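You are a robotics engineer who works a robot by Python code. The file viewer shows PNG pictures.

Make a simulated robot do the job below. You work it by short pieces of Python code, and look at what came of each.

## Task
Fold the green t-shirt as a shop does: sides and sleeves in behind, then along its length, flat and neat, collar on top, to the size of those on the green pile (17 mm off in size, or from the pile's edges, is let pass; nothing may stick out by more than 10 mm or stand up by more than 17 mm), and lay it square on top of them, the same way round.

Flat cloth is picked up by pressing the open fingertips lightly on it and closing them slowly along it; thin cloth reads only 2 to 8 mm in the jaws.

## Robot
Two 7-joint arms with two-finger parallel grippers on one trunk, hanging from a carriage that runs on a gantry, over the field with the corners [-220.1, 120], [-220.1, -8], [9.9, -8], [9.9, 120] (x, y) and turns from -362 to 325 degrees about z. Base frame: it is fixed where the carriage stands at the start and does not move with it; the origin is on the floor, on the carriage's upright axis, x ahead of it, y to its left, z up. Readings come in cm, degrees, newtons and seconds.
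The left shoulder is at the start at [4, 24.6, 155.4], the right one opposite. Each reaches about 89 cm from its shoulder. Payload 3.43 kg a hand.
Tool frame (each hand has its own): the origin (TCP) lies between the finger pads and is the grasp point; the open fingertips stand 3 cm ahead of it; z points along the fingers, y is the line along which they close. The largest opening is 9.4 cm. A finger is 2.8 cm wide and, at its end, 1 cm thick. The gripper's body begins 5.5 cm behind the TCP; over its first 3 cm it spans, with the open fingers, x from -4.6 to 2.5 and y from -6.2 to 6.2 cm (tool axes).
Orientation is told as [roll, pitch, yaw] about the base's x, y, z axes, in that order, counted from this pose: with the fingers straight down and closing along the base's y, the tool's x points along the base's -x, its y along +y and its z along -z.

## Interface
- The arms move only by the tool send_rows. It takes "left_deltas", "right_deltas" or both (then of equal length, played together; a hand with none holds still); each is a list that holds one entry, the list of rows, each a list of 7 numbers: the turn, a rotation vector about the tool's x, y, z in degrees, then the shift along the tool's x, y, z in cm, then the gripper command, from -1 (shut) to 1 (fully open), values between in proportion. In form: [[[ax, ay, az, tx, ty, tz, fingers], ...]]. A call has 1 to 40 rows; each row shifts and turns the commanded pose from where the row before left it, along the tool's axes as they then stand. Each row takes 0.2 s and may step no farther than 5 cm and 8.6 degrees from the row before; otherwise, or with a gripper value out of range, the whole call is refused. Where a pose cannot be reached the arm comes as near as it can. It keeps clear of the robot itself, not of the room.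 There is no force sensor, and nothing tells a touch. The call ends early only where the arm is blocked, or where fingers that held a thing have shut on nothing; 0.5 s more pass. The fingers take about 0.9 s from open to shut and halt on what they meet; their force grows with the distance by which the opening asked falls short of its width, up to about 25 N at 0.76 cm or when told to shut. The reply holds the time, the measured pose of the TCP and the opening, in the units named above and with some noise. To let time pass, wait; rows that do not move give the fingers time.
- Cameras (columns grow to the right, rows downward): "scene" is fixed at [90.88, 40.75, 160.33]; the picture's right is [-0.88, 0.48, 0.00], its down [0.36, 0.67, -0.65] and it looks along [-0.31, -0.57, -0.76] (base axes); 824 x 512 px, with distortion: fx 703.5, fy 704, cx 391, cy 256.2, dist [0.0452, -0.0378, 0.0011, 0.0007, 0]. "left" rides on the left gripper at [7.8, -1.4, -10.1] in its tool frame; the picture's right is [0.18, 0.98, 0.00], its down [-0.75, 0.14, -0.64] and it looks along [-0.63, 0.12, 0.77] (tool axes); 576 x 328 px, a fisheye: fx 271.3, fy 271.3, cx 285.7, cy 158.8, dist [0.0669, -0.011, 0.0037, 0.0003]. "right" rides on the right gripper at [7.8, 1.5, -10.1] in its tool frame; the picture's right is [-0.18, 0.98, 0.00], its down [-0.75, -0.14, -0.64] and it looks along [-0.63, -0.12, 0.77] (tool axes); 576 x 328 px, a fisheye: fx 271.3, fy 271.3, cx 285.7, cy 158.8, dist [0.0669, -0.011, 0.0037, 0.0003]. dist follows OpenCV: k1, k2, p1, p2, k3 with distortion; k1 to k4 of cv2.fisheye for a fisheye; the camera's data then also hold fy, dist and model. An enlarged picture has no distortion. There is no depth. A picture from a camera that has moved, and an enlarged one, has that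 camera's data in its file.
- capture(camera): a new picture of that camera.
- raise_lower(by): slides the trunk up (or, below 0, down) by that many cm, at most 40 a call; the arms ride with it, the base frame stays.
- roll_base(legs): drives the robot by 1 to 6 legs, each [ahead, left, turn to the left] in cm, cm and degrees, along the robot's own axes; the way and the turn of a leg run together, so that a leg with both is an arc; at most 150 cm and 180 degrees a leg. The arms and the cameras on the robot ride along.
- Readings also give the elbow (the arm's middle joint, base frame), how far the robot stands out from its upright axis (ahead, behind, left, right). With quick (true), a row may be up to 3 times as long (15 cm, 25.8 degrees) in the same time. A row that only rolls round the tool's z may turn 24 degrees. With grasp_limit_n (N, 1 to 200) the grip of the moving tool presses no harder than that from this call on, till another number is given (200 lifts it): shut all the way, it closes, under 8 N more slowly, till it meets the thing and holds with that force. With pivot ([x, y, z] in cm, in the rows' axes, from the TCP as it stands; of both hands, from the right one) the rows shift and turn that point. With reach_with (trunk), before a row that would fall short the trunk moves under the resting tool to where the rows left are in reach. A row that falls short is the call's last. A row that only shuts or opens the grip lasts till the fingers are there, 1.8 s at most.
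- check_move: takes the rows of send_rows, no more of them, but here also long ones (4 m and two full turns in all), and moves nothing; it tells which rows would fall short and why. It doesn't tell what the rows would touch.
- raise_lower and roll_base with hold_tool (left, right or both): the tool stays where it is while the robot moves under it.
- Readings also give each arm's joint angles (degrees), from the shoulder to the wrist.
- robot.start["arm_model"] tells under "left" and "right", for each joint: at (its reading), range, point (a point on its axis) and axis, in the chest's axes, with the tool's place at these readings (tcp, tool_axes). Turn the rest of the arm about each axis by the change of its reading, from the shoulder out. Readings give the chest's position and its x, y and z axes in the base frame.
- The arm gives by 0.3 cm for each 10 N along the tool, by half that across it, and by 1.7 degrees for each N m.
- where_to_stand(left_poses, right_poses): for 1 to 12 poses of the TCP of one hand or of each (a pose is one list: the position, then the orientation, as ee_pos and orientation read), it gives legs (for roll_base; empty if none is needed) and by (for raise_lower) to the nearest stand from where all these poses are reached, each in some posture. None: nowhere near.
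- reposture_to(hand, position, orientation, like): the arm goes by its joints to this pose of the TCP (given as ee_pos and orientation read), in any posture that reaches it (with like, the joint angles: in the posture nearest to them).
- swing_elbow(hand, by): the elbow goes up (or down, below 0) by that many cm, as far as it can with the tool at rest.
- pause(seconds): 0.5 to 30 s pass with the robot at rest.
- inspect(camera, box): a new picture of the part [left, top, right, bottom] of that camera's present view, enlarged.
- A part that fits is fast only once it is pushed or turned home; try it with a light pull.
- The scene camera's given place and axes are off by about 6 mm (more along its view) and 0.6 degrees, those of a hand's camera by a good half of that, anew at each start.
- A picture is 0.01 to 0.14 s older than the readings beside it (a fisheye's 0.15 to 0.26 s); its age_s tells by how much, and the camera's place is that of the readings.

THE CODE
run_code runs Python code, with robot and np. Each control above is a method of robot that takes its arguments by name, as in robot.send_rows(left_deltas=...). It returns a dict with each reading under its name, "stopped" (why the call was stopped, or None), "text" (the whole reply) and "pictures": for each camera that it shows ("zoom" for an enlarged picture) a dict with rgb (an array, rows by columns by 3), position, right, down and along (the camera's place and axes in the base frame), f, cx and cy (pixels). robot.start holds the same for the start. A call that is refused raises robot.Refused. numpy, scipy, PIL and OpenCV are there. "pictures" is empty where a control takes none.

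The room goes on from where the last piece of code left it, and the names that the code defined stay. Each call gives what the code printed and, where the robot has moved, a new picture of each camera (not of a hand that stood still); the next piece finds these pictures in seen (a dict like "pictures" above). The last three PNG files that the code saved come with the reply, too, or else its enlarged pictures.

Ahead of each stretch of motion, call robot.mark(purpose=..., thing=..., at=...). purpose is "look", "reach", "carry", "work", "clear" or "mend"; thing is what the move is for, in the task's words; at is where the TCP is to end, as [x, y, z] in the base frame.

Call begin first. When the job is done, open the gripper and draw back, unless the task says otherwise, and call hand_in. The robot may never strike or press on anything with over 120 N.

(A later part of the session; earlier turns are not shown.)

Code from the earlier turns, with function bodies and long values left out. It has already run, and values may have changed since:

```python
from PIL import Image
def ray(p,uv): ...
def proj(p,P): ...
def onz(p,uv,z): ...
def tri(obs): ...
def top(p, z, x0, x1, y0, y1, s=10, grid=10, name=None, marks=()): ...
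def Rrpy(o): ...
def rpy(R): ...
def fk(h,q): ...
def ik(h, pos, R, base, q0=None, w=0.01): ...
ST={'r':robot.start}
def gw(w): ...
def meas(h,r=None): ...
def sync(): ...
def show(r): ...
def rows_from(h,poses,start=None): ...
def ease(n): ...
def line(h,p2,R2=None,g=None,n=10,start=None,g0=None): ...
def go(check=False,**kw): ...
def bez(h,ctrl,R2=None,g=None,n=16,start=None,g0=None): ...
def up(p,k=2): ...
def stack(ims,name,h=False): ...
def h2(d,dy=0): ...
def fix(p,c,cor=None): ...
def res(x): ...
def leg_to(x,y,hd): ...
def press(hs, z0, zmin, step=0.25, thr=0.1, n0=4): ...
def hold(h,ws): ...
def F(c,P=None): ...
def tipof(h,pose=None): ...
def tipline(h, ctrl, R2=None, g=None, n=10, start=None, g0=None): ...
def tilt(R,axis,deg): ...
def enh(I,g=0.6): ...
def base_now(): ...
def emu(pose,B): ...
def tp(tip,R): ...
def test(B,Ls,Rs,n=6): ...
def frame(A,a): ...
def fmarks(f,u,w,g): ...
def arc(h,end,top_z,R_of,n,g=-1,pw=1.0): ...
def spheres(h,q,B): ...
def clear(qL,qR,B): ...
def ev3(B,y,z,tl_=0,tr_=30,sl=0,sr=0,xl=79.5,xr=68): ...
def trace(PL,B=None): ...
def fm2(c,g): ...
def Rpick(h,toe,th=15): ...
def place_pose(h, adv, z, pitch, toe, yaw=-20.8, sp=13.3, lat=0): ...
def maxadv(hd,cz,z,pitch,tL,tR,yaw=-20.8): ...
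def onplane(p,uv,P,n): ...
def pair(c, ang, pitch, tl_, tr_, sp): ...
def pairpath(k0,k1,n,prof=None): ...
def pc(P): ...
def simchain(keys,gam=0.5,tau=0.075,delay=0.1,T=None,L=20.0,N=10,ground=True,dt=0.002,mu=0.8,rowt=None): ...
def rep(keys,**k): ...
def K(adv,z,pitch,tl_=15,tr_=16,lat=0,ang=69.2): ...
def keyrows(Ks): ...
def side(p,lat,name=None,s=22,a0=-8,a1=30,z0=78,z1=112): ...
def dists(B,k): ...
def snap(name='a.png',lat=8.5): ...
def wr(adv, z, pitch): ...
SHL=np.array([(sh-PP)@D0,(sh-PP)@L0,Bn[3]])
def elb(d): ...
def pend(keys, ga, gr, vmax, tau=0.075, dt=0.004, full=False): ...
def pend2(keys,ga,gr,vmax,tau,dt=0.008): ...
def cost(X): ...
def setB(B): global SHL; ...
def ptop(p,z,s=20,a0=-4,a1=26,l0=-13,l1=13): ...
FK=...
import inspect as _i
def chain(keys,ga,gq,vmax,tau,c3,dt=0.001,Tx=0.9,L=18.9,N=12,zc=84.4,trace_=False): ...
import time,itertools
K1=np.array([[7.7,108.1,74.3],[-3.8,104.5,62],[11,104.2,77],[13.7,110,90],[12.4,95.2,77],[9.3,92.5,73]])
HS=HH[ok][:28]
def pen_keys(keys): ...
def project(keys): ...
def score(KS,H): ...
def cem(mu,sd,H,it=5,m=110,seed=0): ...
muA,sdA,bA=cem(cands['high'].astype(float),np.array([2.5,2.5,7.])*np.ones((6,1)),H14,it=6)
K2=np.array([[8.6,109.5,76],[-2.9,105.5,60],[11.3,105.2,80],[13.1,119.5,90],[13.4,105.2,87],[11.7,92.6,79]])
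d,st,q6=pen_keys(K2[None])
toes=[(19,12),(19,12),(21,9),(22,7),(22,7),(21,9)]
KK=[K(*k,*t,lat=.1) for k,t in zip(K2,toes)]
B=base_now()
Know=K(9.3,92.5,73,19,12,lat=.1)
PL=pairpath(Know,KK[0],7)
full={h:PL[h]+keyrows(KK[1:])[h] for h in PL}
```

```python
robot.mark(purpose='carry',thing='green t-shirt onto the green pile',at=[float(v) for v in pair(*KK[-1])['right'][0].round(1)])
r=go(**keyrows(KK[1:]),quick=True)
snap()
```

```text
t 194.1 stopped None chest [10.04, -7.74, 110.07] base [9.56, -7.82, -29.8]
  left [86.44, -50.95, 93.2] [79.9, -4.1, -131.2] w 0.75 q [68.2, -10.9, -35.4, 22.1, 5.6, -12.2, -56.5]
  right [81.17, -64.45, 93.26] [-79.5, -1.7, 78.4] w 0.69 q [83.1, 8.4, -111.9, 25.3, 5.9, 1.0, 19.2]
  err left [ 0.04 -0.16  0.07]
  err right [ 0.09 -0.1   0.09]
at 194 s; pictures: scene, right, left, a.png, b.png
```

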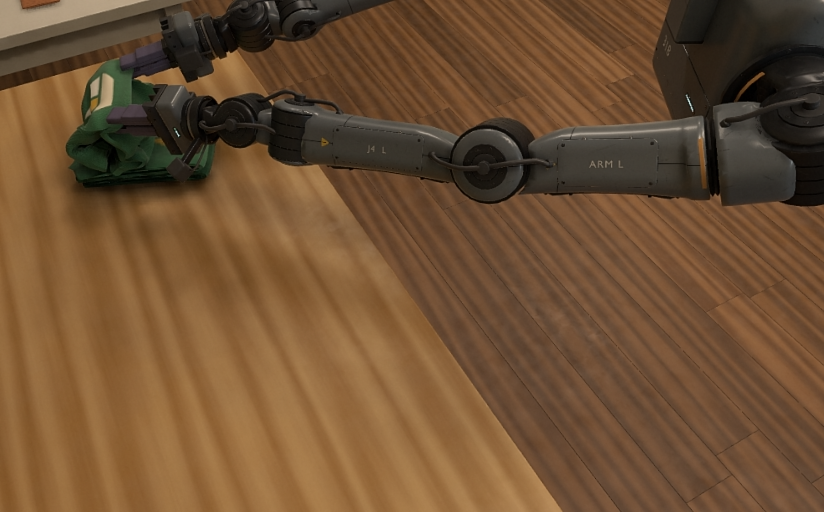

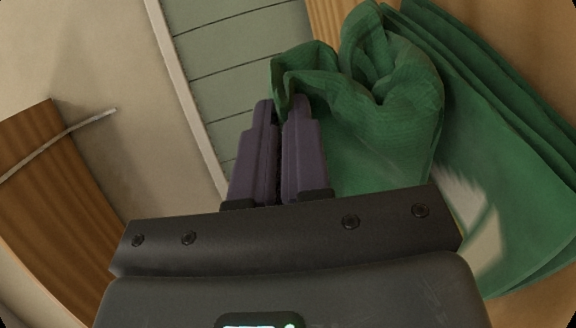

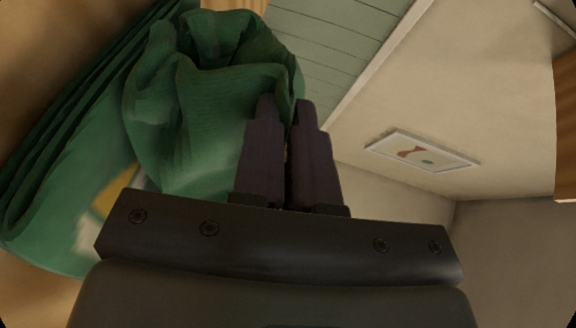

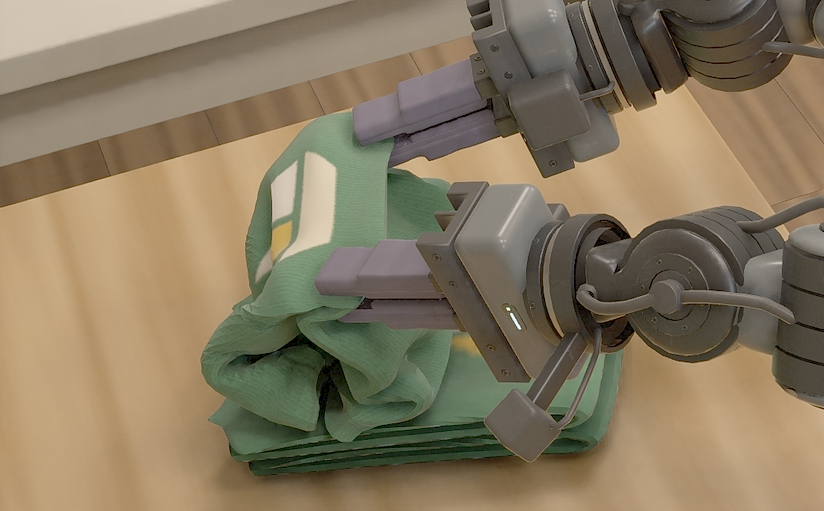

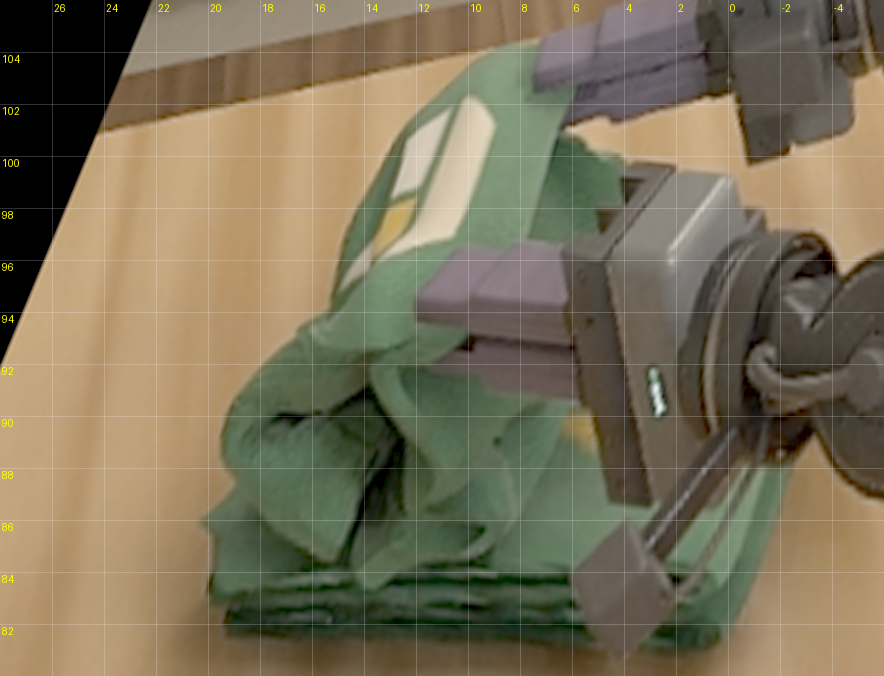

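```python
print(ST['r'].keys()); print({k:v for k,v in ST['r'].items() if k not in ('pictures','text')}); 
c=robot.capture(camera='scene'); print(c['text']); print([k for k in c['pictures']['scene']])
B=base_now()
def qtr(Ks,q0):
    q={h:np.array(q0[h],float) for h in q0}; out=[]
    for k in Ks:
        P=pair(*k)
        for h in q: q[h]=ik(h,P[h][0],P[h][1],B,q0=q[h])[0]
        out.append(np.r_[q['left'],q['right']])
    return np.array(out)
q0={'left':[71.1,-6.6,-30.5,49.3,-0.7,-42.7,-57.4],'right':[102.8,21.2,-106.7,49.5,-13.6,-0.8,20.3]}
print(qtr(KK,q0).round(0)); print(qtr([K(7.7,108.1,74.3,19,12,lat=.1)]+FK,q0).round(0))
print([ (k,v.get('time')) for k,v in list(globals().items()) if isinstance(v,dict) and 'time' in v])
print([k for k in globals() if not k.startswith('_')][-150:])
print(robot.start['arm_model']['left'])
```

```text
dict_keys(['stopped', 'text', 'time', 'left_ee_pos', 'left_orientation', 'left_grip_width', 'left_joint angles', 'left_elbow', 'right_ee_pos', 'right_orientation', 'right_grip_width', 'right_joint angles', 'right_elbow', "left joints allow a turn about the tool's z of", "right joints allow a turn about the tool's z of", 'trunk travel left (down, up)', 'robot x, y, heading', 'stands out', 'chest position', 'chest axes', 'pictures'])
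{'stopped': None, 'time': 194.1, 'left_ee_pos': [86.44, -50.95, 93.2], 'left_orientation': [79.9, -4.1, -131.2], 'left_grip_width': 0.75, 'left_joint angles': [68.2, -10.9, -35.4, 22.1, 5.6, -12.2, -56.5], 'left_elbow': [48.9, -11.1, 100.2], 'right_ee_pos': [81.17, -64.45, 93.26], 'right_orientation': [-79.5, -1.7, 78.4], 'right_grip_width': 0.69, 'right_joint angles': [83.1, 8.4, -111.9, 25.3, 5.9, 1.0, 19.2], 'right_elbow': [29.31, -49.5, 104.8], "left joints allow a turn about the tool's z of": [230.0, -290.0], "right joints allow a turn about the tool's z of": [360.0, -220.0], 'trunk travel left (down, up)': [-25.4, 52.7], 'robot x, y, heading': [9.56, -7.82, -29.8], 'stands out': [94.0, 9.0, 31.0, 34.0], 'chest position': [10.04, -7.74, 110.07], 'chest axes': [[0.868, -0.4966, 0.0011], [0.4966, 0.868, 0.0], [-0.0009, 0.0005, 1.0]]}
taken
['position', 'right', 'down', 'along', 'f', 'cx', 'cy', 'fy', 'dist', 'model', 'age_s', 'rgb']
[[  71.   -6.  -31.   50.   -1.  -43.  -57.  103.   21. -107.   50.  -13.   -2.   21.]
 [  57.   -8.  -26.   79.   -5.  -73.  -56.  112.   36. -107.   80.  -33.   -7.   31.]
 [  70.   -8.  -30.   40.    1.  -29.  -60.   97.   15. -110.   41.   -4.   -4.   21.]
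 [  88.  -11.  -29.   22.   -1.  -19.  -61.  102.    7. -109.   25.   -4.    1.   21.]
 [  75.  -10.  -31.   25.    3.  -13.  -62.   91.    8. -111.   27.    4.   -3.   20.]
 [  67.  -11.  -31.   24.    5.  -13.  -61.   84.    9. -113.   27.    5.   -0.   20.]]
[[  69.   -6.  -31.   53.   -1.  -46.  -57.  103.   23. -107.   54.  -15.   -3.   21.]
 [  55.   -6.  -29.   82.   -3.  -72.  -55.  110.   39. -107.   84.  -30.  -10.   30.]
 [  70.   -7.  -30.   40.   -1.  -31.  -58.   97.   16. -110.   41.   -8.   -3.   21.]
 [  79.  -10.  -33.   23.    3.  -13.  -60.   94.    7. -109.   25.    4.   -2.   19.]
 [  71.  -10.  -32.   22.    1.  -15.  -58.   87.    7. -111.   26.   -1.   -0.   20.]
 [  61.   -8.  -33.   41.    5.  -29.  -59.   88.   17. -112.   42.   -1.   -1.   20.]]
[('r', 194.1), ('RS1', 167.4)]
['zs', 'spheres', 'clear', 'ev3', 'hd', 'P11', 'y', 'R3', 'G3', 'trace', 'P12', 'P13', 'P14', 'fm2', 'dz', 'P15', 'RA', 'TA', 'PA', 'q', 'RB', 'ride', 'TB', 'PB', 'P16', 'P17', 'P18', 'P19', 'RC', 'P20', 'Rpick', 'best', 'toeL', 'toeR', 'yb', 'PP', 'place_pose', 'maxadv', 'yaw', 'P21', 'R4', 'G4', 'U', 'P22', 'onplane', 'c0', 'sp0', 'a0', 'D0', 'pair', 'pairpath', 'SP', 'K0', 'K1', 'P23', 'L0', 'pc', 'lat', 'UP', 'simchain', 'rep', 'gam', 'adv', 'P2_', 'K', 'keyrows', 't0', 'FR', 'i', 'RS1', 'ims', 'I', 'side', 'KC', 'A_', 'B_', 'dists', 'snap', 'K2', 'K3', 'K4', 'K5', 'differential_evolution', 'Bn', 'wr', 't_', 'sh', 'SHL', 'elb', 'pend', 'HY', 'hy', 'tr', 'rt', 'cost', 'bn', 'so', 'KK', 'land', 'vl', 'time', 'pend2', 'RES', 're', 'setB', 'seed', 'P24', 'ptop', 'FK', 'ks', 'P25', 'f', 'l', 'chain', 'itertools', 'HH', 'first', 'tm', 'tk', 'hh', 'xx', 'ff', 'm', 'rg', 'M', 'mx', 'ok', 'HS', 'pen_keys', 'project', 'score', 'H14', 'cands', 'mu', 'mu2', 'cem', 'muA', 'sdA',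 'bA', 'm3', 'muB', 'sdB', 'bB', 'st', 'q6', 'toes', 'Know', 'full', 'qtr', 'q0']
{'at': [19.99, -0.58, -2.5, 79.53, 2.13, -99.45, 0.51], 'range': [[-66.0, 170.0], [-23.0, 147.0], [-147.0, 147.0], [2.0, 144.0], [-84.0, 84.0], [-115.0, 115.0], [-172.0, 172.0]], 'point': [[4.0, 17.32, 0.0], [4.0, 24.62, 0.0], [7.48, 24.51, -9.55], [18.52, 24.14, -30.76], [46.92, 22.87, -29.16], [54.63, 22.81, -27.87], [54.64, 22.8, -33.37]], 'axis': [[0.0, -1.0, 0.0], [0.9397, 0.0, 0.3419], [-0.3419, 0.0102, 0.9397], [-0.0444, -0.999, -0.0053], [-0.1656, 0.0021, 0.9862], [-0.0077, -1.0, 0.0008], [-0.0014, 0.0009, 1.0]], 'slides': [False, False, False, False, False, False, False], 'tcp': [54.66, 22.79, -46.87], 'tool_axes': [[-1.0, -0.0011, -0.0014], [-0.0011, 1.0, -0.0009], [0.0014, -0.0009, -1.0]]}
at 194 s; pictures: none, as the robot has not moved
```

```python
rg=np.random.default_rng(2); M=3000
HH=np.c_[rg.uniform(0,9,M),rg.uniform(0,0.12,M)*(rg.random(M)<.6),np.exp(rg.uniform(np.log(45),np.log(450),M)),rg.uniform(.03,.125,M),rg.uniform(10,45,M)]
t0=time.time()
x1,f1,_,_,tk1=chain(np.repeat(K1[None],M,0),*HH.T,Tx=.6,dt=.0014)
x2,f2,_,_,tk2=chain(np.repeat(K2[None],M,0),*HH.T,Tx=.6,dt=.0014); print(time.time()-t0)
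o1=(f1[:,0]>16.3)&(f1[:,0]<20.5); o2=(f2[:,0]>12.5)&(f2[:,0]<16); ok=o1&o2; print(o1.sum(),o2.sum(),ok.sum())
A=np.c_[HH,f1,x1[:,-1,0],x1[...,0].max(1),f2,x2[:,-1,0],tk1[:,-1],tk2[:,-1]][ok]; A=A[np.argsort(A[:,2])]
print(A[::max(1,len(A)//45)].round(2))
```

```text
54.49368691444397
521 1227 54
[[  0.68   0.    50.97   0.04  15.33  17.12 -30.84   1.97  15.18  16.73  13.3  -31.79   2.26  13.13   2.38   2.35]
 [  0.95   0.    51.4    0.09  23.3   16.42   6.08   2.02  18.51  18.51  13.82 -12.16   2.34  12.7    2.36   2.33]
 [  0.69   0.    51.76   0.09  29.69  17.22   4.19   2.02  17.77  17.77  13.71 -16.64   2.32  14.46   2.35   2.32]
 [  0.44   0.    51.77   0.11  19.54  16.74  -4.4    2.04  17.3   17.3   12.91  -9.86   2.36  12.29   2.35   2.32]
 [  0.17   0.    51.83   0.1   23.6   17.71  -5.97   2.02  18.28  18.28  12.69 -15.76   2.33  13.45   2.35   2.32]
 [  1.19   0.    52.43   0.11  34.5   16.79   6.36   2.02  17.18  17.18  14.34 -11.93   2.33  15.06   2.32   2.29]
 [  0.21   0.    52.62   0.09  41.08  18.71  -2.09   2.    19.48  19.48  13.36 -25.11   2.29  12.81   2.31   2.28]
 [  1.05   0.    52.71   0.06  17.86  17.2   -4.39   1.93  18.02  21.17  14.35 -28.76   2.22  14.8    2.31   2.28]
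 [  0.55   0.    52.75   0.04  38.21  17.98  11.29   1.92  14.9   20.03  15.42 -46.96   2.19  16.34   2.31   2.28]
 [  0.59   0.    53.27   0.08  26.55  18.39   7.75   1.96  18.49  18.49  13.92 -25.23   2.24  14.61   2.29   2.26]
 [  0.44   0.    53.37   0.05  42.59  19.53  22.28   1.92  15.28  20.16  15.15 -50.64   2.19  16.17   2.28   2.25]
 [  1.13   0.    53.76   0.12  37.76  17.18   6.08   1.98  17.89  17.89  14.52 -14.17   2.28  15.35   2.27   2.24]
 [  1.69   0.    54.01   0.08  44.45  17.36  19.37   1.94  14.49  19.85  15.67 -21.49   2.23  16.62   2.26   2.23]
 [  0.9    0.01  54.93   0.06  15.88  17.61  13.61   1.88  17.49  20.64  14.95 -33.07   2.15  15.19   2.23   2.2 ]
 [  1.38   0.    54.97   0.09  33.38  17.43  18.88   1.91  15.09  20.02  15.41 -21.94   2.19  16.22   2.22   2.19]
 [  1.43   0.    55.22   0.09  33.64  17.32  18.54   1.91  15.    20.02  15.44 -20.85   2.19  16.26   2.21   2.19]
 [  1.17   0.02  58.1    0.12  43.41  16.88  16.85   1.85  19.47  19.47  15.79 -18.14   2.14  16.74   2.11   2.09]
 [  0.85   0.09  83.71   0.11  41.87  16.59  12.96   1.35  18.78  18.78  15.99 -14.17   1.59  17.1    1.53   1.56]
 [  3.35   0.    86.54   0.1   41.46  16.36   4.42   1.31  18.84  18.84  15.66  -3.35   1.54  16.86   1.49   1.52]
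 [  3.34   0.    86.58   0.09  42.39  16.45   5.07   1.3   19.29  19.29  15.85  -3.18   1.53  16.99   1.48   1.52]
 [  6.1    0.03  87.86   0.03  17.1   16.63  -5.03   1.21  14.96  14.96  15.38  34.2    1.41  16.52   1.47   1.5 ]
 [  1.88   0.    88.11   0.06  17.45  16.33 -43.86   1.24  15.12  18.27  13.7   14.85   1.45  14.22   1.46   1.5 ]
 [  1.15   0.04  88.37   0.04  24.82  16.91 -44.05   1.21  14.6   19.32  15.79  15.26   1.42  16.28   1.46   1.5 ]
 [  3.27   0.    88.54   0.08  16.43  16.84  -9.99   1.26  15.26  18.41  15.04  -4.18   1.48  15.46   1.46   1.5 ]
 [  1.76   0.    88.69   0.09  35.33  16.44 -13.08   1.27  18.4   18.4   14.24  -3.2    1.5   15.29   1.45   1.49]
 [  2.1    0.    90.63   0.04  16.07  18.93 -55.71   1.19  17.01  17.01  14.04  49.02   1.38  12.13   1.43   1.47]
 [  1.97   0.    90.65   0.12  20.07  16.53 -13.98   1.28  17.67  17.67  13.25  -8.29   1.51  11.38   1.43   1.47]
 [  4.38   0.    90.89   0.12  40.22  16.3    7.62   1.28  18.76  18.76  15.56  -4.31   1.52  16.8    1.42   1.47]
 [  0.11   0.02  91.01   0.08  26.22  17.32 -33.43   1.23  18.65  18.65  12.76  -6.68   1.45   9.94   1.42   1.47]
 [  2.76   0.    91.08   0.07  12.71  18.02 -18.05   1.23  18.11  18.11  14.75  -8.68   1.44  13.39   1.42   1.47]
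 [  2.37   0.    91.12   0.08  20.65  17.92 -14.5    1.24  18.76  18.76  14.72 -10.83   1.45  15.58   1.42   1.47]
 [  1.17   0.    92.36   0.05  25.64  18.92 -41.21   1.2   19.68  19.68  14.26  -7.23   1.39  15.19   1.4    1.45]
 [  2.84   0.    92.83   0.09  29.97  18.27  -3.5    1.23  19.43  19.43  15.5  -13.14   1.45  16.44   1.4    1.45]
 [  1.7    0.    93.08   0.08  19.65  18.87 -24.01   1.23  19.34  19.34  13.8  -16.89   1.43  14.9    1.4    1.44]
 [  0.95   0.11  93.13   0.09  14.53  16.74  11.6    1.22  16.2   19.35  15.87 -14.52   1.45  16.1    1.39   1.44]
 [  1.63   0.    94.08   0.09  21.28  19.3  -24.52   1.22  19.76  19.76  13.81 -19.72   1.43  14.93   1.38   1.44]
 [  2.72   0.    95.41   0.1   10.91  18.31 -11.     1.22  18.58  18.58  14.21 -16.83   1.44  14.89   1.37   1.42]
 [  0.91   0.    95.61   0.09  33.08  20.24 -40.88   1.21  20.72  20.72  13.02 -23.38   1.42  14.21   1.36   1.42]
 [  1.04   0.02  95.9    0.12  20.76  17.78 -13.98   1.24  18.53  18.53  13.28 -18.53   1.47  14.62   1.36   1.42]
 [  1.18   0.07  96.88   0.11  22.73  17.15   9.01   1.21  18.09  18.09  15.26 -16.04   1.45  16.03   1.35   1.41]
 [  2.69   0.    96.91   0.12  34.85  18.2   -5.95   1.23  19.55  19.55  14.68 -16.07   1.46  16.06   1.35   1.41]
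 [  3.01   0.    97.11   0.09  20.78  19.14  -4.54   1.2   19.71  19.71  15.42 -18.96   1.42  15.99   1.35   1.41]
 [  1.35   0.01  97.13   0.11  27.3   18.95 -15.27   1.22  19.66  19.66  13.98 -22.94   1.44  15.22   1.35   1.41]
 [  3.81   0.02  98.5    0.11  21.24  16.61  10.18   1.19  14.52  19.24  15.48  -8.65   1.43  16.06   1.33   1.4 ]
 [  0.75   0.03 100.94   0.11  44.11  19.71 -13.54   1.2   21.27  21.27  14.75 -30.19   1.42  16.62   1.31   1.38]
 [  0.64   0.05 100.96   0.09  18.13  19.59  -0.15   1.17  20.02  20.02  15.42 -28.1    1.39  15.84   1.31   1.38]
 [  2.13   0.   101.82   0.11  27.4   19.86 -14.87   1.19  20.29  20.29  14.36 -27.66   1.41  15.61   1.3    1.37]
 [  3.7    0.02 103.92   0.12  43.04  17.45  11.89   1.16  20.41  20.41  15.91 -12.35   1.41  17.15   1.28   1.36]
 [  1.49   0.   104.9    0.12  17.74  20.21 -28.43   1.18  19.78  19.78  12.83 -37.39   1.4   14.33   1.28   1.35]
 [  4.33   0.   106.57   0.12  27.77  16.84  11.84   1.14  18.92  18.92  15.46 -10.89   1.39  16.38   1.26   1.34]
 [  3.31   0.03 107.08   0.12  16.03  16.56  12.89   1.13  16.    19.15  15.15 -12.4    1.38  15.62   1.26   1.33]
 [  1.28   0.05 112.82   0.12  15.09  17.99   8.43   1.11  18.33  18.33  14.85 -23.89   1.35  15.91   1.23   1.3 ]
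 [  1.1    0.05 114.     0.11  15.95  19.18   7.28   1.1   19.52  19.52  15.67 -28.9    1.32  15.98   1.22   1.29]
 [  3.82   0.   117.3    0.12  15.29  17.41  10.54   1.09  17.72  17.72  15.34 -17.43   1.32  15.69   1.2    1.27]]
at 194 s; pictures: none, as the robot has not moved
```

```python
KL=[K(9,106,76,19,12,lat=.1),K(-2.5,108.5,62,19,12,lat=.1)]
ta=robot.pause(seconds=.5)['time']; tb=robot.pause(seconds=.5)['time']; print(ta,tb)
robot.mark(purpose='mend',thing='green t-shirt',at=[float(v) for v in pair(*KL[-1])['right'][0].round(1)])
r=go(**keyrows(KL),quick=True)
SEQ=[]
def grab(t):
    p=robot.capture(camera='scene')['pictures']['scene']; SEQ.append((t,p))
t_=r['time']; print(list(r['pictures']))
if 'scene' in r['pictures']: SEQ.append((('r',t_),r['pictures']['scene']))
for i in range(5): grab((i,t_))
te=robot.pause(seconds=.5)['time']; print(te,[round(p['age_s'],2) for _,p in SEQ])
ims=[side(fix(p,'scene'),8.5,s=14,a0=-12,a1=12,z0=84,z1=110) for _,p in SEQ]
W=Image.new('RGB',(336*3,364*2))
for i,I in enumerate(ims[:6]): W.paste(I,(336*(i%3),364*(i//3)))
W.save('a.png')
```

```text
194.9 195.5
t 196.9 stopped None chest [9.95, -7.7, 109.99] base [9.56, -7.82, -29.8]
  left [73.28, -45.91, 109.92] [63.4, -8.7, -127.7] w 0.75 q [59.9, -8.2, -25.1, 77.5, -3.9, -73.3, -57.4]
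  right [68.04, -59.56, 109.93] [-62.9, -5.3, 79.8] w 0.66 q [112.9, 36.0, -105.9, 79.0, -33.1, -6.6, 30.5]
  err left [-0.04  0.02  0.09]
  err right [-0.    0.01  0.05]
[]
200.0 [0.09, 0.07, 0.1, 0.08, 0.09]
at 200 s; pictures: scene, right, left, a.png
```

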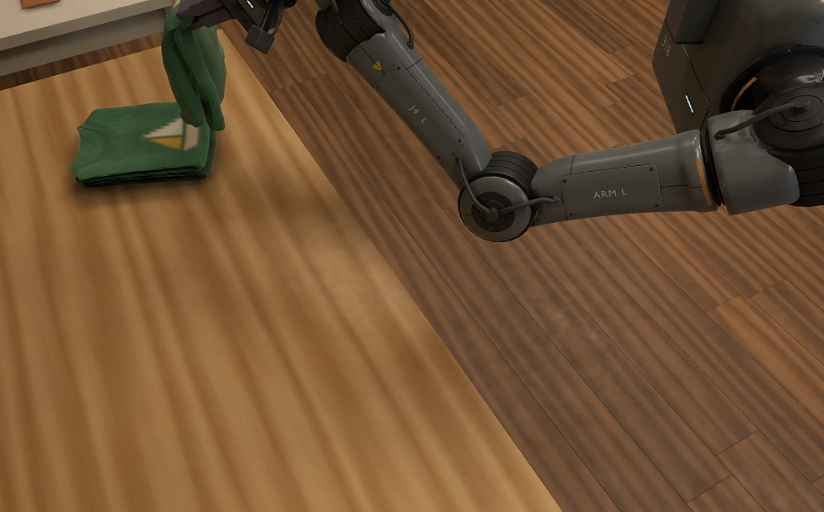

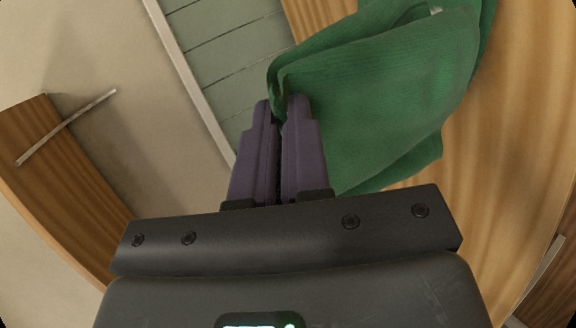

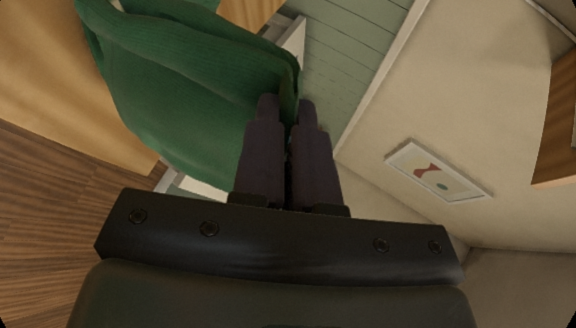

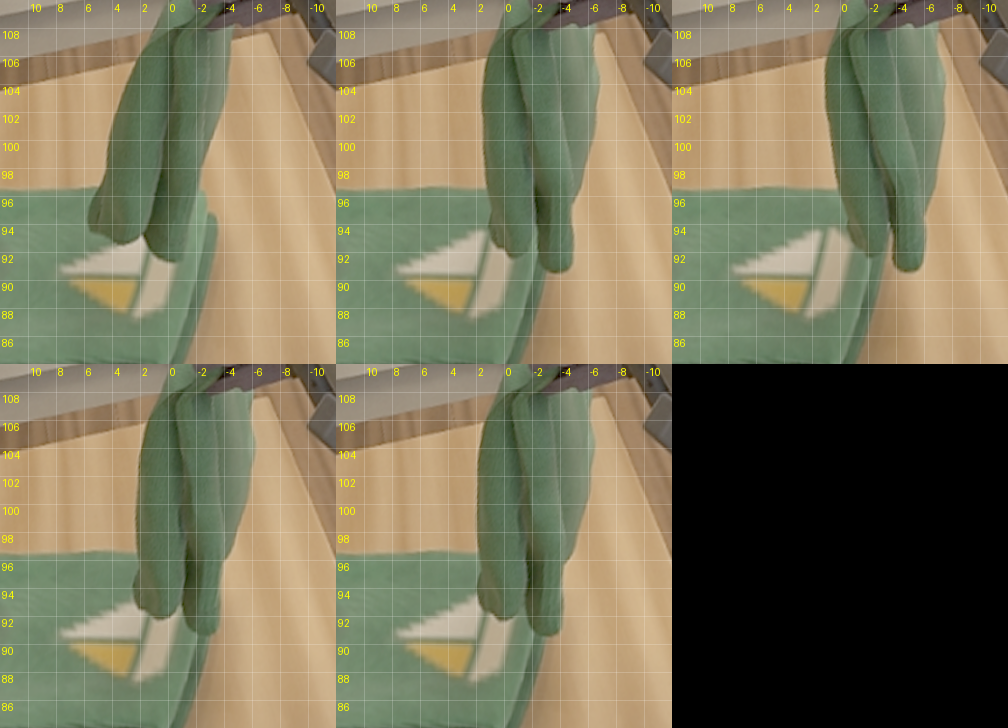

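```python
def jq(keys):
    p=np.radians(keys[...,2]); t=np.radians(19)
    W=np.stack([keys[...,0]-22*np.cos(t)*np.sin(p),6.5+22*np.sin(t)+0*p,keys[...,1]+22*np.cos(t)*np.cos(p)],-1)-SHL
    d=np.linalg.norm(W,axis=-1); q4=elb(d); el=np.degrees(np.arcsin(W[...,2]/d)); q6=el+q4/2+(90-keys[...,2]); q1=el-q4/2
    return d,np.max([abs(np.diff(q,axis=1)) for q in (q4,q6,q1)],0),q6
def pend3(keys,H,dt=0.01,tr=False):
    # H columns: ga,gq,vmax,tau,Le,quant
    ga,gq,vmax,tau,Le,qu=H.T; M=len(keys); d,dq,_=jq(keys); p=np.radians(keys[...,2])
    rt=np.maximum(0.2,dq/vmax[:,None]); rt=np.where(qu[:,None]>.5,np.ceil(rt*10-1e-6)/10,rt); tk=np.c_[np.zeros(M),np.cumsum(rt,1)]
    piv=np.stack([keys[...,0]+1.6*np.sin(p),keys[...,1]-1.2-1.5*np.cos(p)],-1); dp=np.diff(piv,axis=1)
    a=piv[:,0].copy();b=a.copy();th=np.zeros(M);om=np.zeros(M);land=np.full(M,np.nan);vl=np.zeros(M);low=np.full(M,99.);Lt=16.9;tu=tau[:,None];T=[];pk=np.zeros(M)
    for t in np.arange(0,tk.max()+.6,dt):
        U=piv[:,0]+np.einsum('mr,mrj->mj',np.clip((t-tk[:,:-1])/rt,0,1),dp)
        da=(U-a)/tu;db=(a-b)/tu;acc=(da-db)/tu;a=a+da*dt;b=b+db*dt
        s,c=np.sin(th),np.cos(th); vn=db[:,0]*c+db[:,1]*s+Le*om
        om+=dt*(-((981+acc[:,1])*s+acc[:,0]*c)/Le-(ga+gq*abs(vn))*vn/Le);th+=dt*om
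        x=b[:,0]+Lt*np.sin(th);z=b[:,1]-Lt*np.cos(th);fr=np.isnan(land);hit=fr&(z<84.1)&(x>-1);land[hit]=x[hit];vl[hit]=(db[:,0]+Lt*np.cos(th)*om)[hit]
        m=fr&(x>-3)&(x<17); low[m]=np.minimum(low[m],z[m])
        if tr: T.append(np.c_[np.full(M,t),b,x,z,np.where(fr,0,1)])
    land[np.isnan(land)]=0
    return land,vl,low,tk,np.array(T)
rg=np.random.default_rng(3); M=40000
H3=np.c_[rg.uniform(.3,3,M),rg.uniform(0,0.05,M)*(rg.random(M)<.6),rg.uniform(60,160,M),rg.uniform(.04,.125,M),rg.uniform(9.5,13.5,M),rg.random(M)<.5]
K3_=np.array([[11.7,92.6,79],[9,106,76],[-2.5,108.5,62]]); dq3=jq(K3_[None])[1][0]; print(dq3)
rt=np.maximum(.2,dq3[None]/H3[:,2:3]); rt=np.where(H3[:,5:]>.5,np.ceil(rt*10-1e-6)/10,rt); dur=rt.sum(1)+.25+4*H3[:,3]
H3=H3[(dur>1.1)&(dur<1.55)]; M=len(H3)
l1,v1,*_=pend3(np.repeat(K1[None],M,0),H3); l2,v2,*_=pend3(np.repeat(K2[None],M,0),H3)
ok=(abs(l1-18.3)<1.4)&(abs(l2-14.6)<1.1); print(M,ok.sum())
A=np.c_[H3,l1,v1,l2,v2][ok]
for q in (0,1):
    a=A[A[:,5]==q]; print(q,len(a)); print(np.percentile(a,[3,25,50,75,97],axis=0).round(3))
print(np.histogram(A[:,2],bins=np.arange(60,161,10))[0])
HP=H3[ok]
```

```text
[27.42902626 35.46155109]
25324 3156
0 1500
[[  0.65    0.     62.715   0.048   9.624   0.     16.991 -29.813  13.569 -30.362]
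 [  1.69    0.016  93.331   0.075  10.607   0.     17.712 -21.359  13.982 -19.886]
 [  2.252   0.032  99.668   0.097  11.679   0.     18.409 -15.57   14.456 -13.644]
 [  2.678   0.042 111.382   0.113  12.643   0.     19.059  -9.151  14.988  -7.625]
 [  2.959   0.049 146.588   0.124  13.414   0.     19.607   2.938  15.619   3.803]]
1 1656
[[  0.538   0.     70.267   0.048   9.609   1.     17.029 -43.065  13.569 -35.404]
 [  1.642   0.008 109.836   0.087  10.332   1.     17.845 -25.009  14.024 -24.5  ]
 [  2.211   0.027 118.658   0.101  11.247   1.     18.523 -17.299  14.441 -15.998]
 [  2.661   0.039 131.377   0.113  12.311   1.     19.088 -10.3    14.851  -4.685]
 [  2.958   0.049 151.727   0.124  13.348   1.     19.614  10.18   15.56   27.434]]
[138  60 123 555 637 612 428 359 143 101]
at 200 s; pictures: none, as the robot has not moved
```

```python
Kc=np.array([-2.5,108.5,62.])
def proj2(keys,fix0=True):
    keys=keys.copy()
    if fix0: keys[:,0]=Kc
    keys[...,2]=np.clip(keys[...,2],40,92); keys[...,1]=np.clip(keys[...,1],93,122); keys[...,0]=np.clip(keys[...,0],-14,15)
    for it in range(3):
        d,st,_=pen_keys(keys); keys[...,0]-=np.maximum(d-70.15,0)*1.2
        for j in range(1,keys.shape[1]):
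            keys[:,j,2]=np.clip(keys[:,j,2],keys[:,j-1,2]-22,keys[:,j-1,2]+22)
            _,st,_=pen_keys(keys[:,j-1:j+1]); f=np.minimum(1,14.3/np.maximum(st[:,0],1e-6)); keys[:,j]=keys[:,j-1]+(keys[:,j]-keys[:,j-1])*f[:,None]
    return keys
def sc3(KS,H):
    m=len(KS); land,vl,low,tk,_=pend3(np.repeat(KS,len(H),0),np.tile(H,(m,1)),dt=.0125)
    return (np.minimum(land,24.5)-1.0*np.maximum(86.3-low,0)-.02*np.maximum(vl-20,0)).reshape(m,-1)
def cem3(mu,sd,it=35,m=260,nh=18,seed=0,fix0=True,wq=.03):
    rg=np.random.default_rng(seed); H=HP[rg.choice(len(HP),nh,replace=False)]; best=None
    for i in range(it):
        KS=proj2(mu+sd*rg.standard_normal((m,)+mu.shape),fix0)
        if best is not None: KS[0]=best[1]
        s=sc3(KS,H); d,dq,q6=jq(KS); v=.5*s.mean(1)+.5*np.sort(s,1)[:,:3].mean(1)-np.maximum(q6-92,0).sum(1)*.3-wq*np.maximum(dq-18,0).sum(1)-3*np.maximum(d-70.2,0).sum(1)
        o=np.argsort(-v)[:m//7]; mu=KS[o].mean(0); sd=.55*sd+.5*KS[o].std(0)
        if best is None or v[o[0]]>best[0]: best=(v[o[0]],KS[o[0]])
    return best
def rep3(k):
    land,vl,low,tk,_=pend3(np.repeat(k[None],600,0),HP[:600]); d,dq,q6=jq(k[None])
    print(k.round(1).tolist(),'dq',dq[0].round(0),'\n  land',np.percentile(land,[2,10,50,90,98]).round(1),'v',np.percentile(vl,[10,50,90]).round(0),'low',np.percentile(low,[2,50]).round(1))
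t0=time.time(); R3_={}
ini={4:[Kc,[5,106,75],[11,106,85],[13.5,101,90],[12,95,82]],
 6:[Kc,[4,108,70],[-2,107,65],[6,106,78],[13,106,88],[13.5,99,88],[12,95,82]],
 7:[Kc,[4,108,70],[5,108,70],[-1,107,65],[7,106,78],[13,106,88],[13.5,99,88],[12,95,82]]}
for n,k in ini.items():
    k=np.array(k,float); b=cem3(k,np.array([3.5,3,8.])*np.ones((len(k),1)),it=28,m=220,nh=14); R3_[n]=b; print(n,b[0],time.time()-t0); rep3(b[1])
```

```text
4 15.886517236821689 1.5183591842651367
[[-2.5, 108.5, 62.0], [-2.5, 111.1, 67.0], [10.8, 106.2, 77.9], [13.7, 108.3, 86.7], [9.8, 93.7, 68.0]] dq [ 3. 39. 19. 20.] 
  land [16.2 16.8 17.9 19.4 20.3] v [-13.  -5.   2.] low [83.8 87.6]
6 17.73364320760968 3.8756394386291504
[[-2.5, 108.5, 62.0], [0.8, 111.5, 70.2], [4.7, 108.3, 76.3], [-3.2, 106.6, 70.7], [10.8, 103.7, 80.5], [13.7, 109.1, 90.2], [10.6, 94.6, 74.3]] dq [11. 15. 19. 42. 19. 15.] 
  land [17.2 17.9 19.3 20.7 22.1] v [-38. -18.  -3.] low [84.8 86.8]
7 17.66083398223872 6.642522573471069
[[-2.5, 108.5, 62.0], [1.3, 114.5, 70.9], [5.7, 105.4, 70.2], [-1.8, 108.5, 72.6], [11.0, 104.4, 77.4], [13.7, 108.6, 88.4], [10.6, 94.8, 79.3], [10.3, 96.0, 90.9]] dq [10. 13. 21. 41. 20. 16. 14.] 
  land [17.2 17.8 19.1 20.7 22.2] v [-39. -19.  -2.] low [84.7 87.3]
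at 200 s; pictures: none, as the robot has not moved
```

```python
t0=time.time(); RR=[]
rg0=np.random.default_rng(5)
for n in (6,8,9,10,11):
  for sd_ in range(2):
    k=np.zeros((n+1,3)); k[0]=Kc
    for j in range(1,n+1):
        m=n-j  # rows before the end
        k[j]={0:[11,95,80],1:[13.6,104,90],2:[11,105,82],3:[5,106,75]}.get(m,[4+3.5*np.cos(2*np.pi*(m-5.3-.5*sd_)/3.5),107,72])
    b=cem3(k,np.array([3,3,7.])*np.ones((len(k),1)),it=60,m=350,nh=12,seed=sd_+n); RR.append(b); print(n,round(b[0],2),round(time.time()-t0)); rep3(b[1])
    if time.time()-t0>110: break
```

```text
6 17.99 6
[[-2.5, 108.5, 62.0], [4.6, 105.4, 65.8], [4.4, 120.6, 84.5], [-2.9, 109.1, 69.8], [10.4, 103.9, 81.1], [13.7, 108.7, 89.9], [10.2, 94.1, 71.9]] dq [17. 10. 19. 39. 22. 18.] 
  land [15.1 17.6 19.4 21.2 22.4] v [-41. -19.  -1.] low [83.8 87.2]
6 18.3 13
[[-2.5, 108.5, 62.0], [5.2, 107.4, 67.9], [5.0, 119.3, 84.7], [-1.5, 109.0, 70.5], [11.2, 103.6, 81.2], [13.7, 109.0, 88.8], [11.5, 93.8, 66.9]] dq [19. 10. 18. 39. 18. 16.] 
  land [17.4 18.2 19.9 22.4 24.5] v [-39. -15.   4.] low [85.4 87.2]
8 18.4 22
[[-2.5, 108.5, 62.0], [-0.0, 110.6, 74.5], [-8.0, 118.0, 81.1], [0.5, 115.4, 80.9], [4.9, 108.3, 77.0], [-2.7, 106.5, 73.4], [11.4, 104.3, 84.8], [13.7, 109.0, 86.8], [11.6, 93.9, 67.5]] dq [15. 16. 17. 11. 19. 44. 17. 13.] 
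  land [16.9 18.1 20.  22.1 23.3] v [-38. -15.   2.] low [84.1 87.2]
8 19.06 32
[[-2.5, 108.5, 62.0], [-1.0, 109.7, 69.0], [-10.0, 121.3, 81.0], [-0.1, 110.9, 78.0], [5.2, 109.9, 78.9], [-2.5, 108.6, 72.2], [11.1, 104.3, 79.1], [13.6, 108.8, 89.1], [11.6, 94.0, 67.9]] dq [ 8. 18. 17. 14. 19. 42. 18. 15.] 
  land [17.2 18.3 20.2 22.3 23.8] v [-40. -14.   5.] low [84.5 87.5]
9 18.95 43
[[-2.5, 108.5, 62.0], [-0.0, 113.0, 63.0], [-0.4, 119.1, 80.0], [-6.3, 110.6, 82.1], [1.7, 109.7, 81.4], [4.9, 107.5, 81.4], [-2.8, 107.6, 74.7], [10.9, 104.1, 88.2], [13.7, 107.8, 87.2], [11.2, 93.4, 76.0]] dq [ 8. 14. 17. 18.  9. 19. 42. 20. 13.] 
  land [17.  18.2 20.1 22.  23.2] v [-33.  -8.  11.] low [84.1 87. ]
9 17.94 56
[[-2.5, 108.5, 62.0], [2.7, 109.1, 64.9], [1.0, 110.3, 73.1], [-3.1, 118.8, 78.0], [4.4, 108.9, 72.6], [5.9, 118.7, 81.4], [-0.3, 110.4, 69.2], [12.5, 104.2, 81.2], [13.7, 109.9, 91.2], [11.7, 94.8, 72.8]] dq [13.  9.  8. 17.  9. 18. 43. 13. 14.] 
  land [15.1 18.  19.5 21.1 22.8] v [-48. -28. -11.] low [83.8 87.9]
10 17.87 72
[[-2.5, 108.5, 62.0], [-3.4, 110.9, 71.7], [3.6, 110.2, 74.0], [1.9, 118.5, 76.8], [-2.5, 117.3, 75.8], [4.2, 116.3, 75.7], [6.5, 113.3, 76.2], [-0.3, 110.1, 71.7], [12.6, 104.6, 82.9], [13.7, 109.6, 89.4], [11.9, 94.6, 72.2]] dq [ 7. 17.  6. 12. 18.  6. 20. 45.  9. 11.] 
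  land [15.1 17.8 19.5 21.3 22.6] v [-44. -25.  -9.] low [83.8 88. ]
10 18.15 89
[[-2.5, 108.5, 62.0], [-7.7, 109.5, 73.5], [-1.4, 109.8, 70.0], [-1.2, 115.9, 81.9], [-6.9, 108.0, 83.6], [0.1, 116.3, 85.4], [5.3, 105.1, 80.0], [-2.4, 108.2, 77.3], [11.2, 104.3, 90.5], [13.7, 109.8, 91.7], [12.3, 94.8, 76.4]] dq [16. 15.  9. 16. 17. 13. 20. 44. 18.  8.] 
  land [17.1 18.1 19.9 22.5 24.7] v [-49. -20.  -1.] low [84.7 87.9]
11 18.06 106
[[-2.5, 108.5, 62.0], [-2.2, 114.7, 74.9], [-4.0, 117.0, 79.6], [3.3, 107.8, 78.1], [1.6, 114.2, 79.1], [-4.7, 106.3, 84.9], [1.7, 110.7, 83.5], [5.4, 106.9, 86.2], [-2.0, 108.8, 92.0], [11.3, 104.0, 83.8], [13.7, 110.0, 86.3], [11.9, 95.1, 68.7]] dq [10.  5. 16.  6. 18. 15. 12. 20. 44. 18. 10.] 
  land [16.6 17.9 19.6 21.7 23.6] v [-46. -23.  -6.] low [84.  87.6]
11 18.19 123
[[-2.5, 108.5, 62.0], [-1.8, 117.5, 73.5], [-5.9, 112.8, 77.6], [1.0, 109.3, 73.9], [1.2, 113.9, 80.7], [-4.9, 116.0, 83.2], [3.2, 110.0, 83.7], [5.8, 112.0, 75.6], [-1.0, 106.7, 71.0], [11.1, 104.1, 82.7], [13.7, 109.9, 89.2], [11.7, 94.6, 67.2]] dq [ 7. 13. 16.  5. 14. 18. 11. 19. 38. 18. 16.] 
  land [17.3 18.2 19.9 22.5 24.3] v [-48. -18.   3.] low [84.9 87.5]
at 200 s; pictures: none, as the robot has not moved
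```

```python
src=_i.getsource(chain).replace('def chain(keys,ga,gq,vmax,tau,c3,','def chain2(keys,ga,gq,vmax,tau,c3,qu,gs,').replace("/vmax[:,None]); tk=","/vmax[:,None]); rt=np.where(qu[:,None]>.5,np.ceil(rt*10-1e-6)/10,rt); tk=").replace('v[...,1]-=981*dt','v[...,1]-=981*dt*gs[:,None]').replace('N=12','N=9').replace('np.arange(-0.5,','np.arange(-0.35,')
src=src.replace("g=np.minimum(zc,np.maximum(80.6,zc-1.5*np.maximum(np.maximum(xn[...,0]-20.5,-0.5-xn[...,0]),0)))","g=np.where(xn[...,0]>-0.5,zc,80.6)").replace('range(3)','range(2)')
exec(src)
rg=np.random.default_rng(7); M=14000
HC=np.c_[rg.uniform(.3,3,M),rg.uniform(0,0.05,M)*(rg.random(M)<.6),rg.uniform(65,160,M),rg.uniform(.04,.125,M),rg.uniform(10,35,M),rg.random(M)<.5,rg.uniform(.85,1.1,M)]
rt=np.maximum(.2,dq3[None]/HC[:,2:3]); rt=np.where(HC[:,5:6]>.5,np.ceil(rt*10-1e-6)/10,rt); dur=rt.sum(1)+.25+4*HC[:,3]
HC=HC[(dur>1.1)&(dur<1.55)][:6000]; M=len(HC); t0=time.time()
x1,f1,*_=chain2(np.repeat(K1[None],M,0),*HC.T,Tx=.35,dt=.002); x2,f2,*_=chain2(np.repeat(K2[None],M,0),*HC.T,Tx=.35,dt=.002)
ok=(abs(f1[:,0]-18.3)<1.4)&(abs(f2[:,0]-14.8)<1.3); print(M,ok.sum(),time.time()-t0)
A=np.c_[HC,f1[:,:2],f2[:,:2]][ok]
for q in (0,1):
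    a=A[A[:,5]==q]; print(q,len(a)); print(np.percentile(a,[3,25,50,75,97],axis=0).round(3))
HCP=HC[ok]
def rep4(k,n=150):
    H=HCP[:n]; x,f,*_=chain2(np.repeat(k[None],len(H),0),*H.T,Tx=.35,dt=.002); l=np.nan_to_num(f[:,0],nan=0)
    print('  chain',np.percentile(l,[2,10,50,90,98]).round(1),'v',np.nanpercentile(f[:,1],[10,50,90]).round(0))
for b in [R3_[4],R3_[6]]+RR[:5]: print(len(b[1])-1,round(b[0],2)); rep4(b[1])
```

```text
6000 501 39.43095397949219
0 290
[[  0.559   0.     84.272   0.046  10.682   0.      0.859  16.946 -32.715  13.605 -32.868]
 [  1.361   0.     89.593   0.081  14.289   0.      0.933  17.471 -12.928  14.47  -23.768]
 [  2.052   0.023  94.872   0.101  20.661   0.      0.99   18.237  -4.922  14.996 -17.446]
 [  2.584   0.036 104.623   0.115  27.272   0.      1.053  18.976   3.509  15.537 -12.007]
 [  2.918   0.049 134.075   0.124  34.568   0.      1.092  19.631  15.132  16.032  14.922]]
1 211
[[  0.631   0.    104.48    0.081  10.309   1.      0.902  17.089 -19.316  13.7   -40.754]
 [  1.475   0.009 113.226   0.099  14.836   1.      0.993  18.045  -6.888  14.371 -31.96 ]
 [  1.997   0.028 124.741   0.111  21.061   1.      1.031  18.654   0.894  14.982 -25.741]
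 [  2.562   0.039 134.985   0.118  27.597   1.      1.063  19.32    7.614  15.547 -18.249]
 [  2.932   0.048 153.044   0.124  34.19    1.      1.097  19.641  19.775  16.025  -9.557]]
4 15.89
  chain [15.4 15.8 16.8 17.9 18.5] v [ 6. 13. 20.]
6 17.73
  chain [16.6 17.2 19.  20.7 22. ] v [-10.   4.  20.]
6 17.99
  chain [16.3 17.2 19.1 21.1 22.6] v [-17.   0.  29.]
6 18.3
  chain [16.7 17.6 19.6 22.6 24.6] v [-13.   6.  26.]
8 18.4
  chain [16.8 17.5 19.5 21.8 24. ] v [-9.  6. 20.]
8 19.06
  chain [16.  17.  19.5 22.4 24. ] v [-9. 11. 31.]
9 18.95
  chain [15.4 16.5 19.3 22.2 24. ] v [-5. 13. 38.]
at 200 s; pictures: none, as the robot has not moved
```

```python
def pend4(keys,H,T,th0=0,dt=0.01):
    ga,gq,vmax,tau,Le,qu=H.T; M=len(keys); d,dq,_=jq(keys); p=np.radians(keys[...,2])
    rt=np.maximum(0.2,dq/vmax[:,None]); rt=np.where(qu[:,None]>.5,np.ceil(rt*10-1e-6)/10,rt); tk=np.c_[np.zeros(M),np.cumsum(rt,1)]
    piv=np.stack([keys[...,0]+1.6*np.sin(p),keys[...,1]-1.2-1.5*np.cos(p)],-1); dp=np.diff(piv,axis=1)
    a=piv[:,0].copy();b=a.copy();th=np.zeros(M);om=np.zeros(M);Lt=16.9;tu=tau[:,None];out=[];free=np.zeros(M,bool)
    for t in np.arange(0,T,dt):
        U=piv[:,0]+np.einsum('mr,mrj->mj',np.clip((t-(.25-2*tau)[:,None]-tk[:,:-1])/rt,0,1),dp)
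        da=(U-a)/tu;db=(a-b)/tu;acc=(da-db)/tu;a=a+da*dt;b=b+db*dt
        s,c=np.sin(th),np.cos(th); vn=db[:,0]*c+db[:,1]*s+Le*om
        om+=dt*(-((981+acc[:,1])*s+acc[:,0]*c)/Le-(ga+gq*abs(vn))*vn/Le);th+=dt*om
        dx=14.5-b[:,0]; dz=b[:,1]-84.1; free|=np.hypot(dx,dz)>Lt
        th=np.where(free,th,np.arctan2(dx,dz)); om=np.where(free,om,-db[:,0]/Lt*.7)
        out.append(np.c_[Lt*np.sin(th),Lt*np.hypot(np.sin(th),om*np.sqrt(Le/981))])
    return np.array(out)
rg=np.random.default_rng(3); M=120000
H3=np.c_[rg.uniform(.1,2.5,M),rg.uniform(0,0.05,M)*(rg.random(M)<.6),rg.uniform(60,170,M),rg.uniform(.04,.125,M),rg.uniform(9.5,13.5,M),rg.random(M)<.5]
rt=np.maximum(.2,dq3[None]/H3[:,2:3]); rt=np.where(H3[:,5:]>.5,np.ceil(rt*10-1e-6)/10,rt); dur=rt.sum(1)+.25+4*H3[:,3]
H3=H3[(dur>1.1)&(dur<1.55)]; M=len(H3)
l1,v1,*_=pend3(np.repeat(K1[None],M,0),H3); l2,v2,*_=pend3(np.repeat(K2[None],M,0),H3)
ok=(abs(l1-18.3)<1.6)&(abs(l2-14.5)<1.5); H4=H3[ok]; X4=np.c_[l1,v1,l2,v2][ok]
O=pend4(np.repeat(K3_[None],len(H4),0),H4,4.0)
amp=lambda t:O[int(t*100),:,1]
print(len(H4),np.percentile(amp(1.55),[5,25,50,75,95]).round(1),np.percentile(amp(2.45),[5,25,50,75,95]).round(1))
o2=(O[140:180,:,0].max(0)>2.8)&(amp(2.45)>1.7); print(o2.sum())
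A=np.c_[H4,X4,amp(1.55),amp(2.45)][o2]
for q in (0,1):
    a=A[A[:,5]==q]; print(q,len(a)); 
    if len(a): print(np.percentile(a,[3,25,50,75,97],axis=0).round(3))
HP2=H4[o2]
```

```text
9714 [0.9 1.3 1.6 2.  2.7] [0.3 0.5 0.7 1.  1.7]
122
0 74
[[  0.123   0.015  86.678   0.042  10.455   0.     16.79  -37.842  13.023 -22.331   2.7     1.712]
 [  0.276   0.028  90.791   0.052  11.606   0.     17.699 -31.414  13.286 -14.07    2.881   1.836]
 [  0.482   0.034  92.808   0.061  12.581   0.     18.433 -27.893  13.609  -5.269   3.112   1.937]
 [  0.659   0.04   95.285   0.069  13.056   0.     19.255 -23.511  13.92    1.771   3.292   2.169]
 [  1.031   0.049  97.559   0.083  13.466   0.     19.712 -18.466  14.7    15.899   3.683   2.614]]
1 48
[[  0.116   0.    103.84    0.043   9.56    1.     17.62  -81.217  13.051 -47.614   2.763   1.756]
 [  0.192   0.017 105.43    0.053   9.942   1.     18.793 -42.575  13.373 -41.249   2.998   1.978]
 [  0.374   0.031 112.249   0.062  11.854   1.     19.449 -34.49   13.712 -11.041   3.165   2.196]
 [  0.628   0.036 121.885   0.095  12.938   1.     19.79  -28.926  14.067  46.902   3.383   2.491]
 [  1.068   0.047 135.114   0.115  13.423   1.     19.877 -16.606  14.519 116.07    4.084   2.983]]
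at 200 s; pictures: none, as the robot has not moved
```

```python
HPb=HP.copy() if 'HPb' not in globals() else HPb
o3=(O[140:180,:,0].max(0)>2.0)&(amp(2.45)>1.15); HP3=H4[o3]; print(len(HP3))
rg=np.random.default_rng(0)
HP=np.vstack([HP2[rg.integers(len(HP2),size=240)],HP3[rg.integers(len(HP3),size=240)],HPb[:120]]); HP=HP[rg.permutation(600)]
t0=time.time(); RR2=[]
for b in [R3_[4],R3_[6],RR[1],RR[3],RR[4]]:
    k=b[1]; rep3(k)
    b=cem3(k,np.array([2.5,2.5,6.])*np.ones((len(k),1)),it=45,m=300,nh=24,seed=len(k)); RR2.append(b); print('->',round(b[0],2),round(time.time()-t0)); rep3(b[1])
```

```text
1033
[[-2.5, 108.5, 62.0], [-2.5, 111.1, 67.0], [10.8, 106.2, 77.9], [13.7, 108.3, 86.7], [9.8, 93.7, 68.0]] dq [ 3. 39. 19. 20.] 
  land [16.4 17.5 19.  20.2 20.8] v [-19. -12.  -3.] low [83.9 88.4]
-> 18.38 6
[[-2.5, 108.5, 62.0], [-6.7, 108.4, 66.1], [7.4, 105.4, 75.6], [11.9, 109.5, 84.8], [11.5, 94.4, 66.6]] dq [11. 34. 19. 14.] 
  land [12.1 16.4 19.8 22.  23. ] v [-28.  -9.   9.] low [83.8 87.8]
[[-2.5, 108.5, 62.0], [0.8, 111.5, 70.2], [4.7, 108.3, 76.3], [-3.2, 106.6, 70.7], [10.8, 103.7, 80.5], [13.7, 109.1, 90.2], [10.6, 94.6, 74.3]] dq [11. 15. 19. 42. 19. 15.] 
  land [17.5 19.1 21.  22.4 23.6] v [-61. -35. -15.] low [85.6 86.3]
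-> 20.06 17
[[-2.5, 108.5, 62.0], [5.7, 107.2, 67.9], [6.3, 116.1, 81.4], [0.2, 109.4, 70.8], [11.1, 103.2, 79.7], [13.7, 109.7, 90.6], [11.5, 94.5, 68.7]] dq [20. 10. 17. 35. 18. 18.] 
  land [16.3 19.2 22.6 24.7 25.4] v [-73. -41.  -8.] low [84.  86.8]
[[-2.5, 108.5, 62.0], [5.2, 107.4, 67.9], [5.0, 119.3, 84.7], [-1.5, 109.0, 70.5], [11.2, 103.6, 81.2], [13.7, 109.0, 88.8], [11.5, 93.8, 66.9]] dq [19. 10. 18. 39. 18. 16.] 
  land [17.9 19.5 22.6 24.7 26.1] v [-64. -35.  -8.] low [85.6 86.6]
-> 20.17 27
[[-2.5, 108.5, 62.0], [5.5, 105.7, 66.9], [5.8, 120.1, 85.7], [0.1, 109.7, 71.8], [11.2, 103.8, 81.1], [13.7, 109.6, 91.4], [11.7, 94.4, 70.1]] dq [20. 11. 18. 36. 18. 16.] 
  land [16.  19.2 22.8 25.1 26. ] v [-72. -42.  -7.] low [84.1 87.3]
[[-2.5, 108.5, 62.0], [-1.0, 109.7, 69.0], [-10.0, 121.3, 81.0], [-0.1, 110.9, 78.0], [5.2, 109.9, 78.9], [-2.5, 108.6, 72.2], [11.1, 104.3, 79.1], [13.6, 108.8, 89.1], [11.6, 94.0, 67.9]] dq [ 8. 18. 17. 14. 19. 42. 18. 15.] 
  land [17.7 19.9 22.6 24.7 26.2] v [-70. -33.  -8.] low [85.7 87.1]
-> 21.06 42
[[-2.5, 108.5, 62.0], [-2.1, 109.6, 74.5], [-10.6, 107.7, 81.2], [-1.5, 117.1, 88.7], [4.5, 104.2, 70.3], [-2.8, 106.9, 67.2], [10.8, 104.5, 78.5], [13.7, 108.0, 87.8], [11.8, 93.6, 75.5]] dq [13. 19. 19. 18. 18. 40. 19. 10.] 
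  land [16.8 19.1 23.6 25.8 27. ] v [-63. -25.   8.] low [84.1 87.3]
[[-2.5, 108.5, 62.0], [-0.0, 113.0, 63.0], [-0.4, 119.1, 80.0], [-6.3, 110.6, 82.1], [1.7, 109.7, 81.4], [4.9, 107.5, 81.4], [-2.8, 107.6, 74.7], [10.9, 104.1, 88.2], [13.7, 107.8, 87.2], [11.2, 93.4, 76.0]] dq [ 8. 14. 17. 18.  9. 19. 42. 20. 13.] 
  land [17.5 19.9 22.5 24.6 26.2] v [-62. -29.  -3.] low [85.  86.9]
-> 22.24 54
[[-2.5, 108.5, 62.0], [0.6, 111.1, 72.9], [-6.2, 114.2, 75.8], [-0.4, 122.0, 82.5], [6.1, 108.9, 74.6], [5.3, 121.8, 86.8], [1.5, 108.0, 76.3], [10.7, 103.6, 80.9], [13.5, 108.6, 87.1], [12.0, 93.9, 73.3]] dq [14. 15. 15. 15.  7. 16. 31. 18.  7.] 
  land [12.9 18.9 23.9 26.4 27.3] v [-74. -29.   5.] low [83.8 87.5]
at 200 s; pictures: none, as the robot has not moved
```

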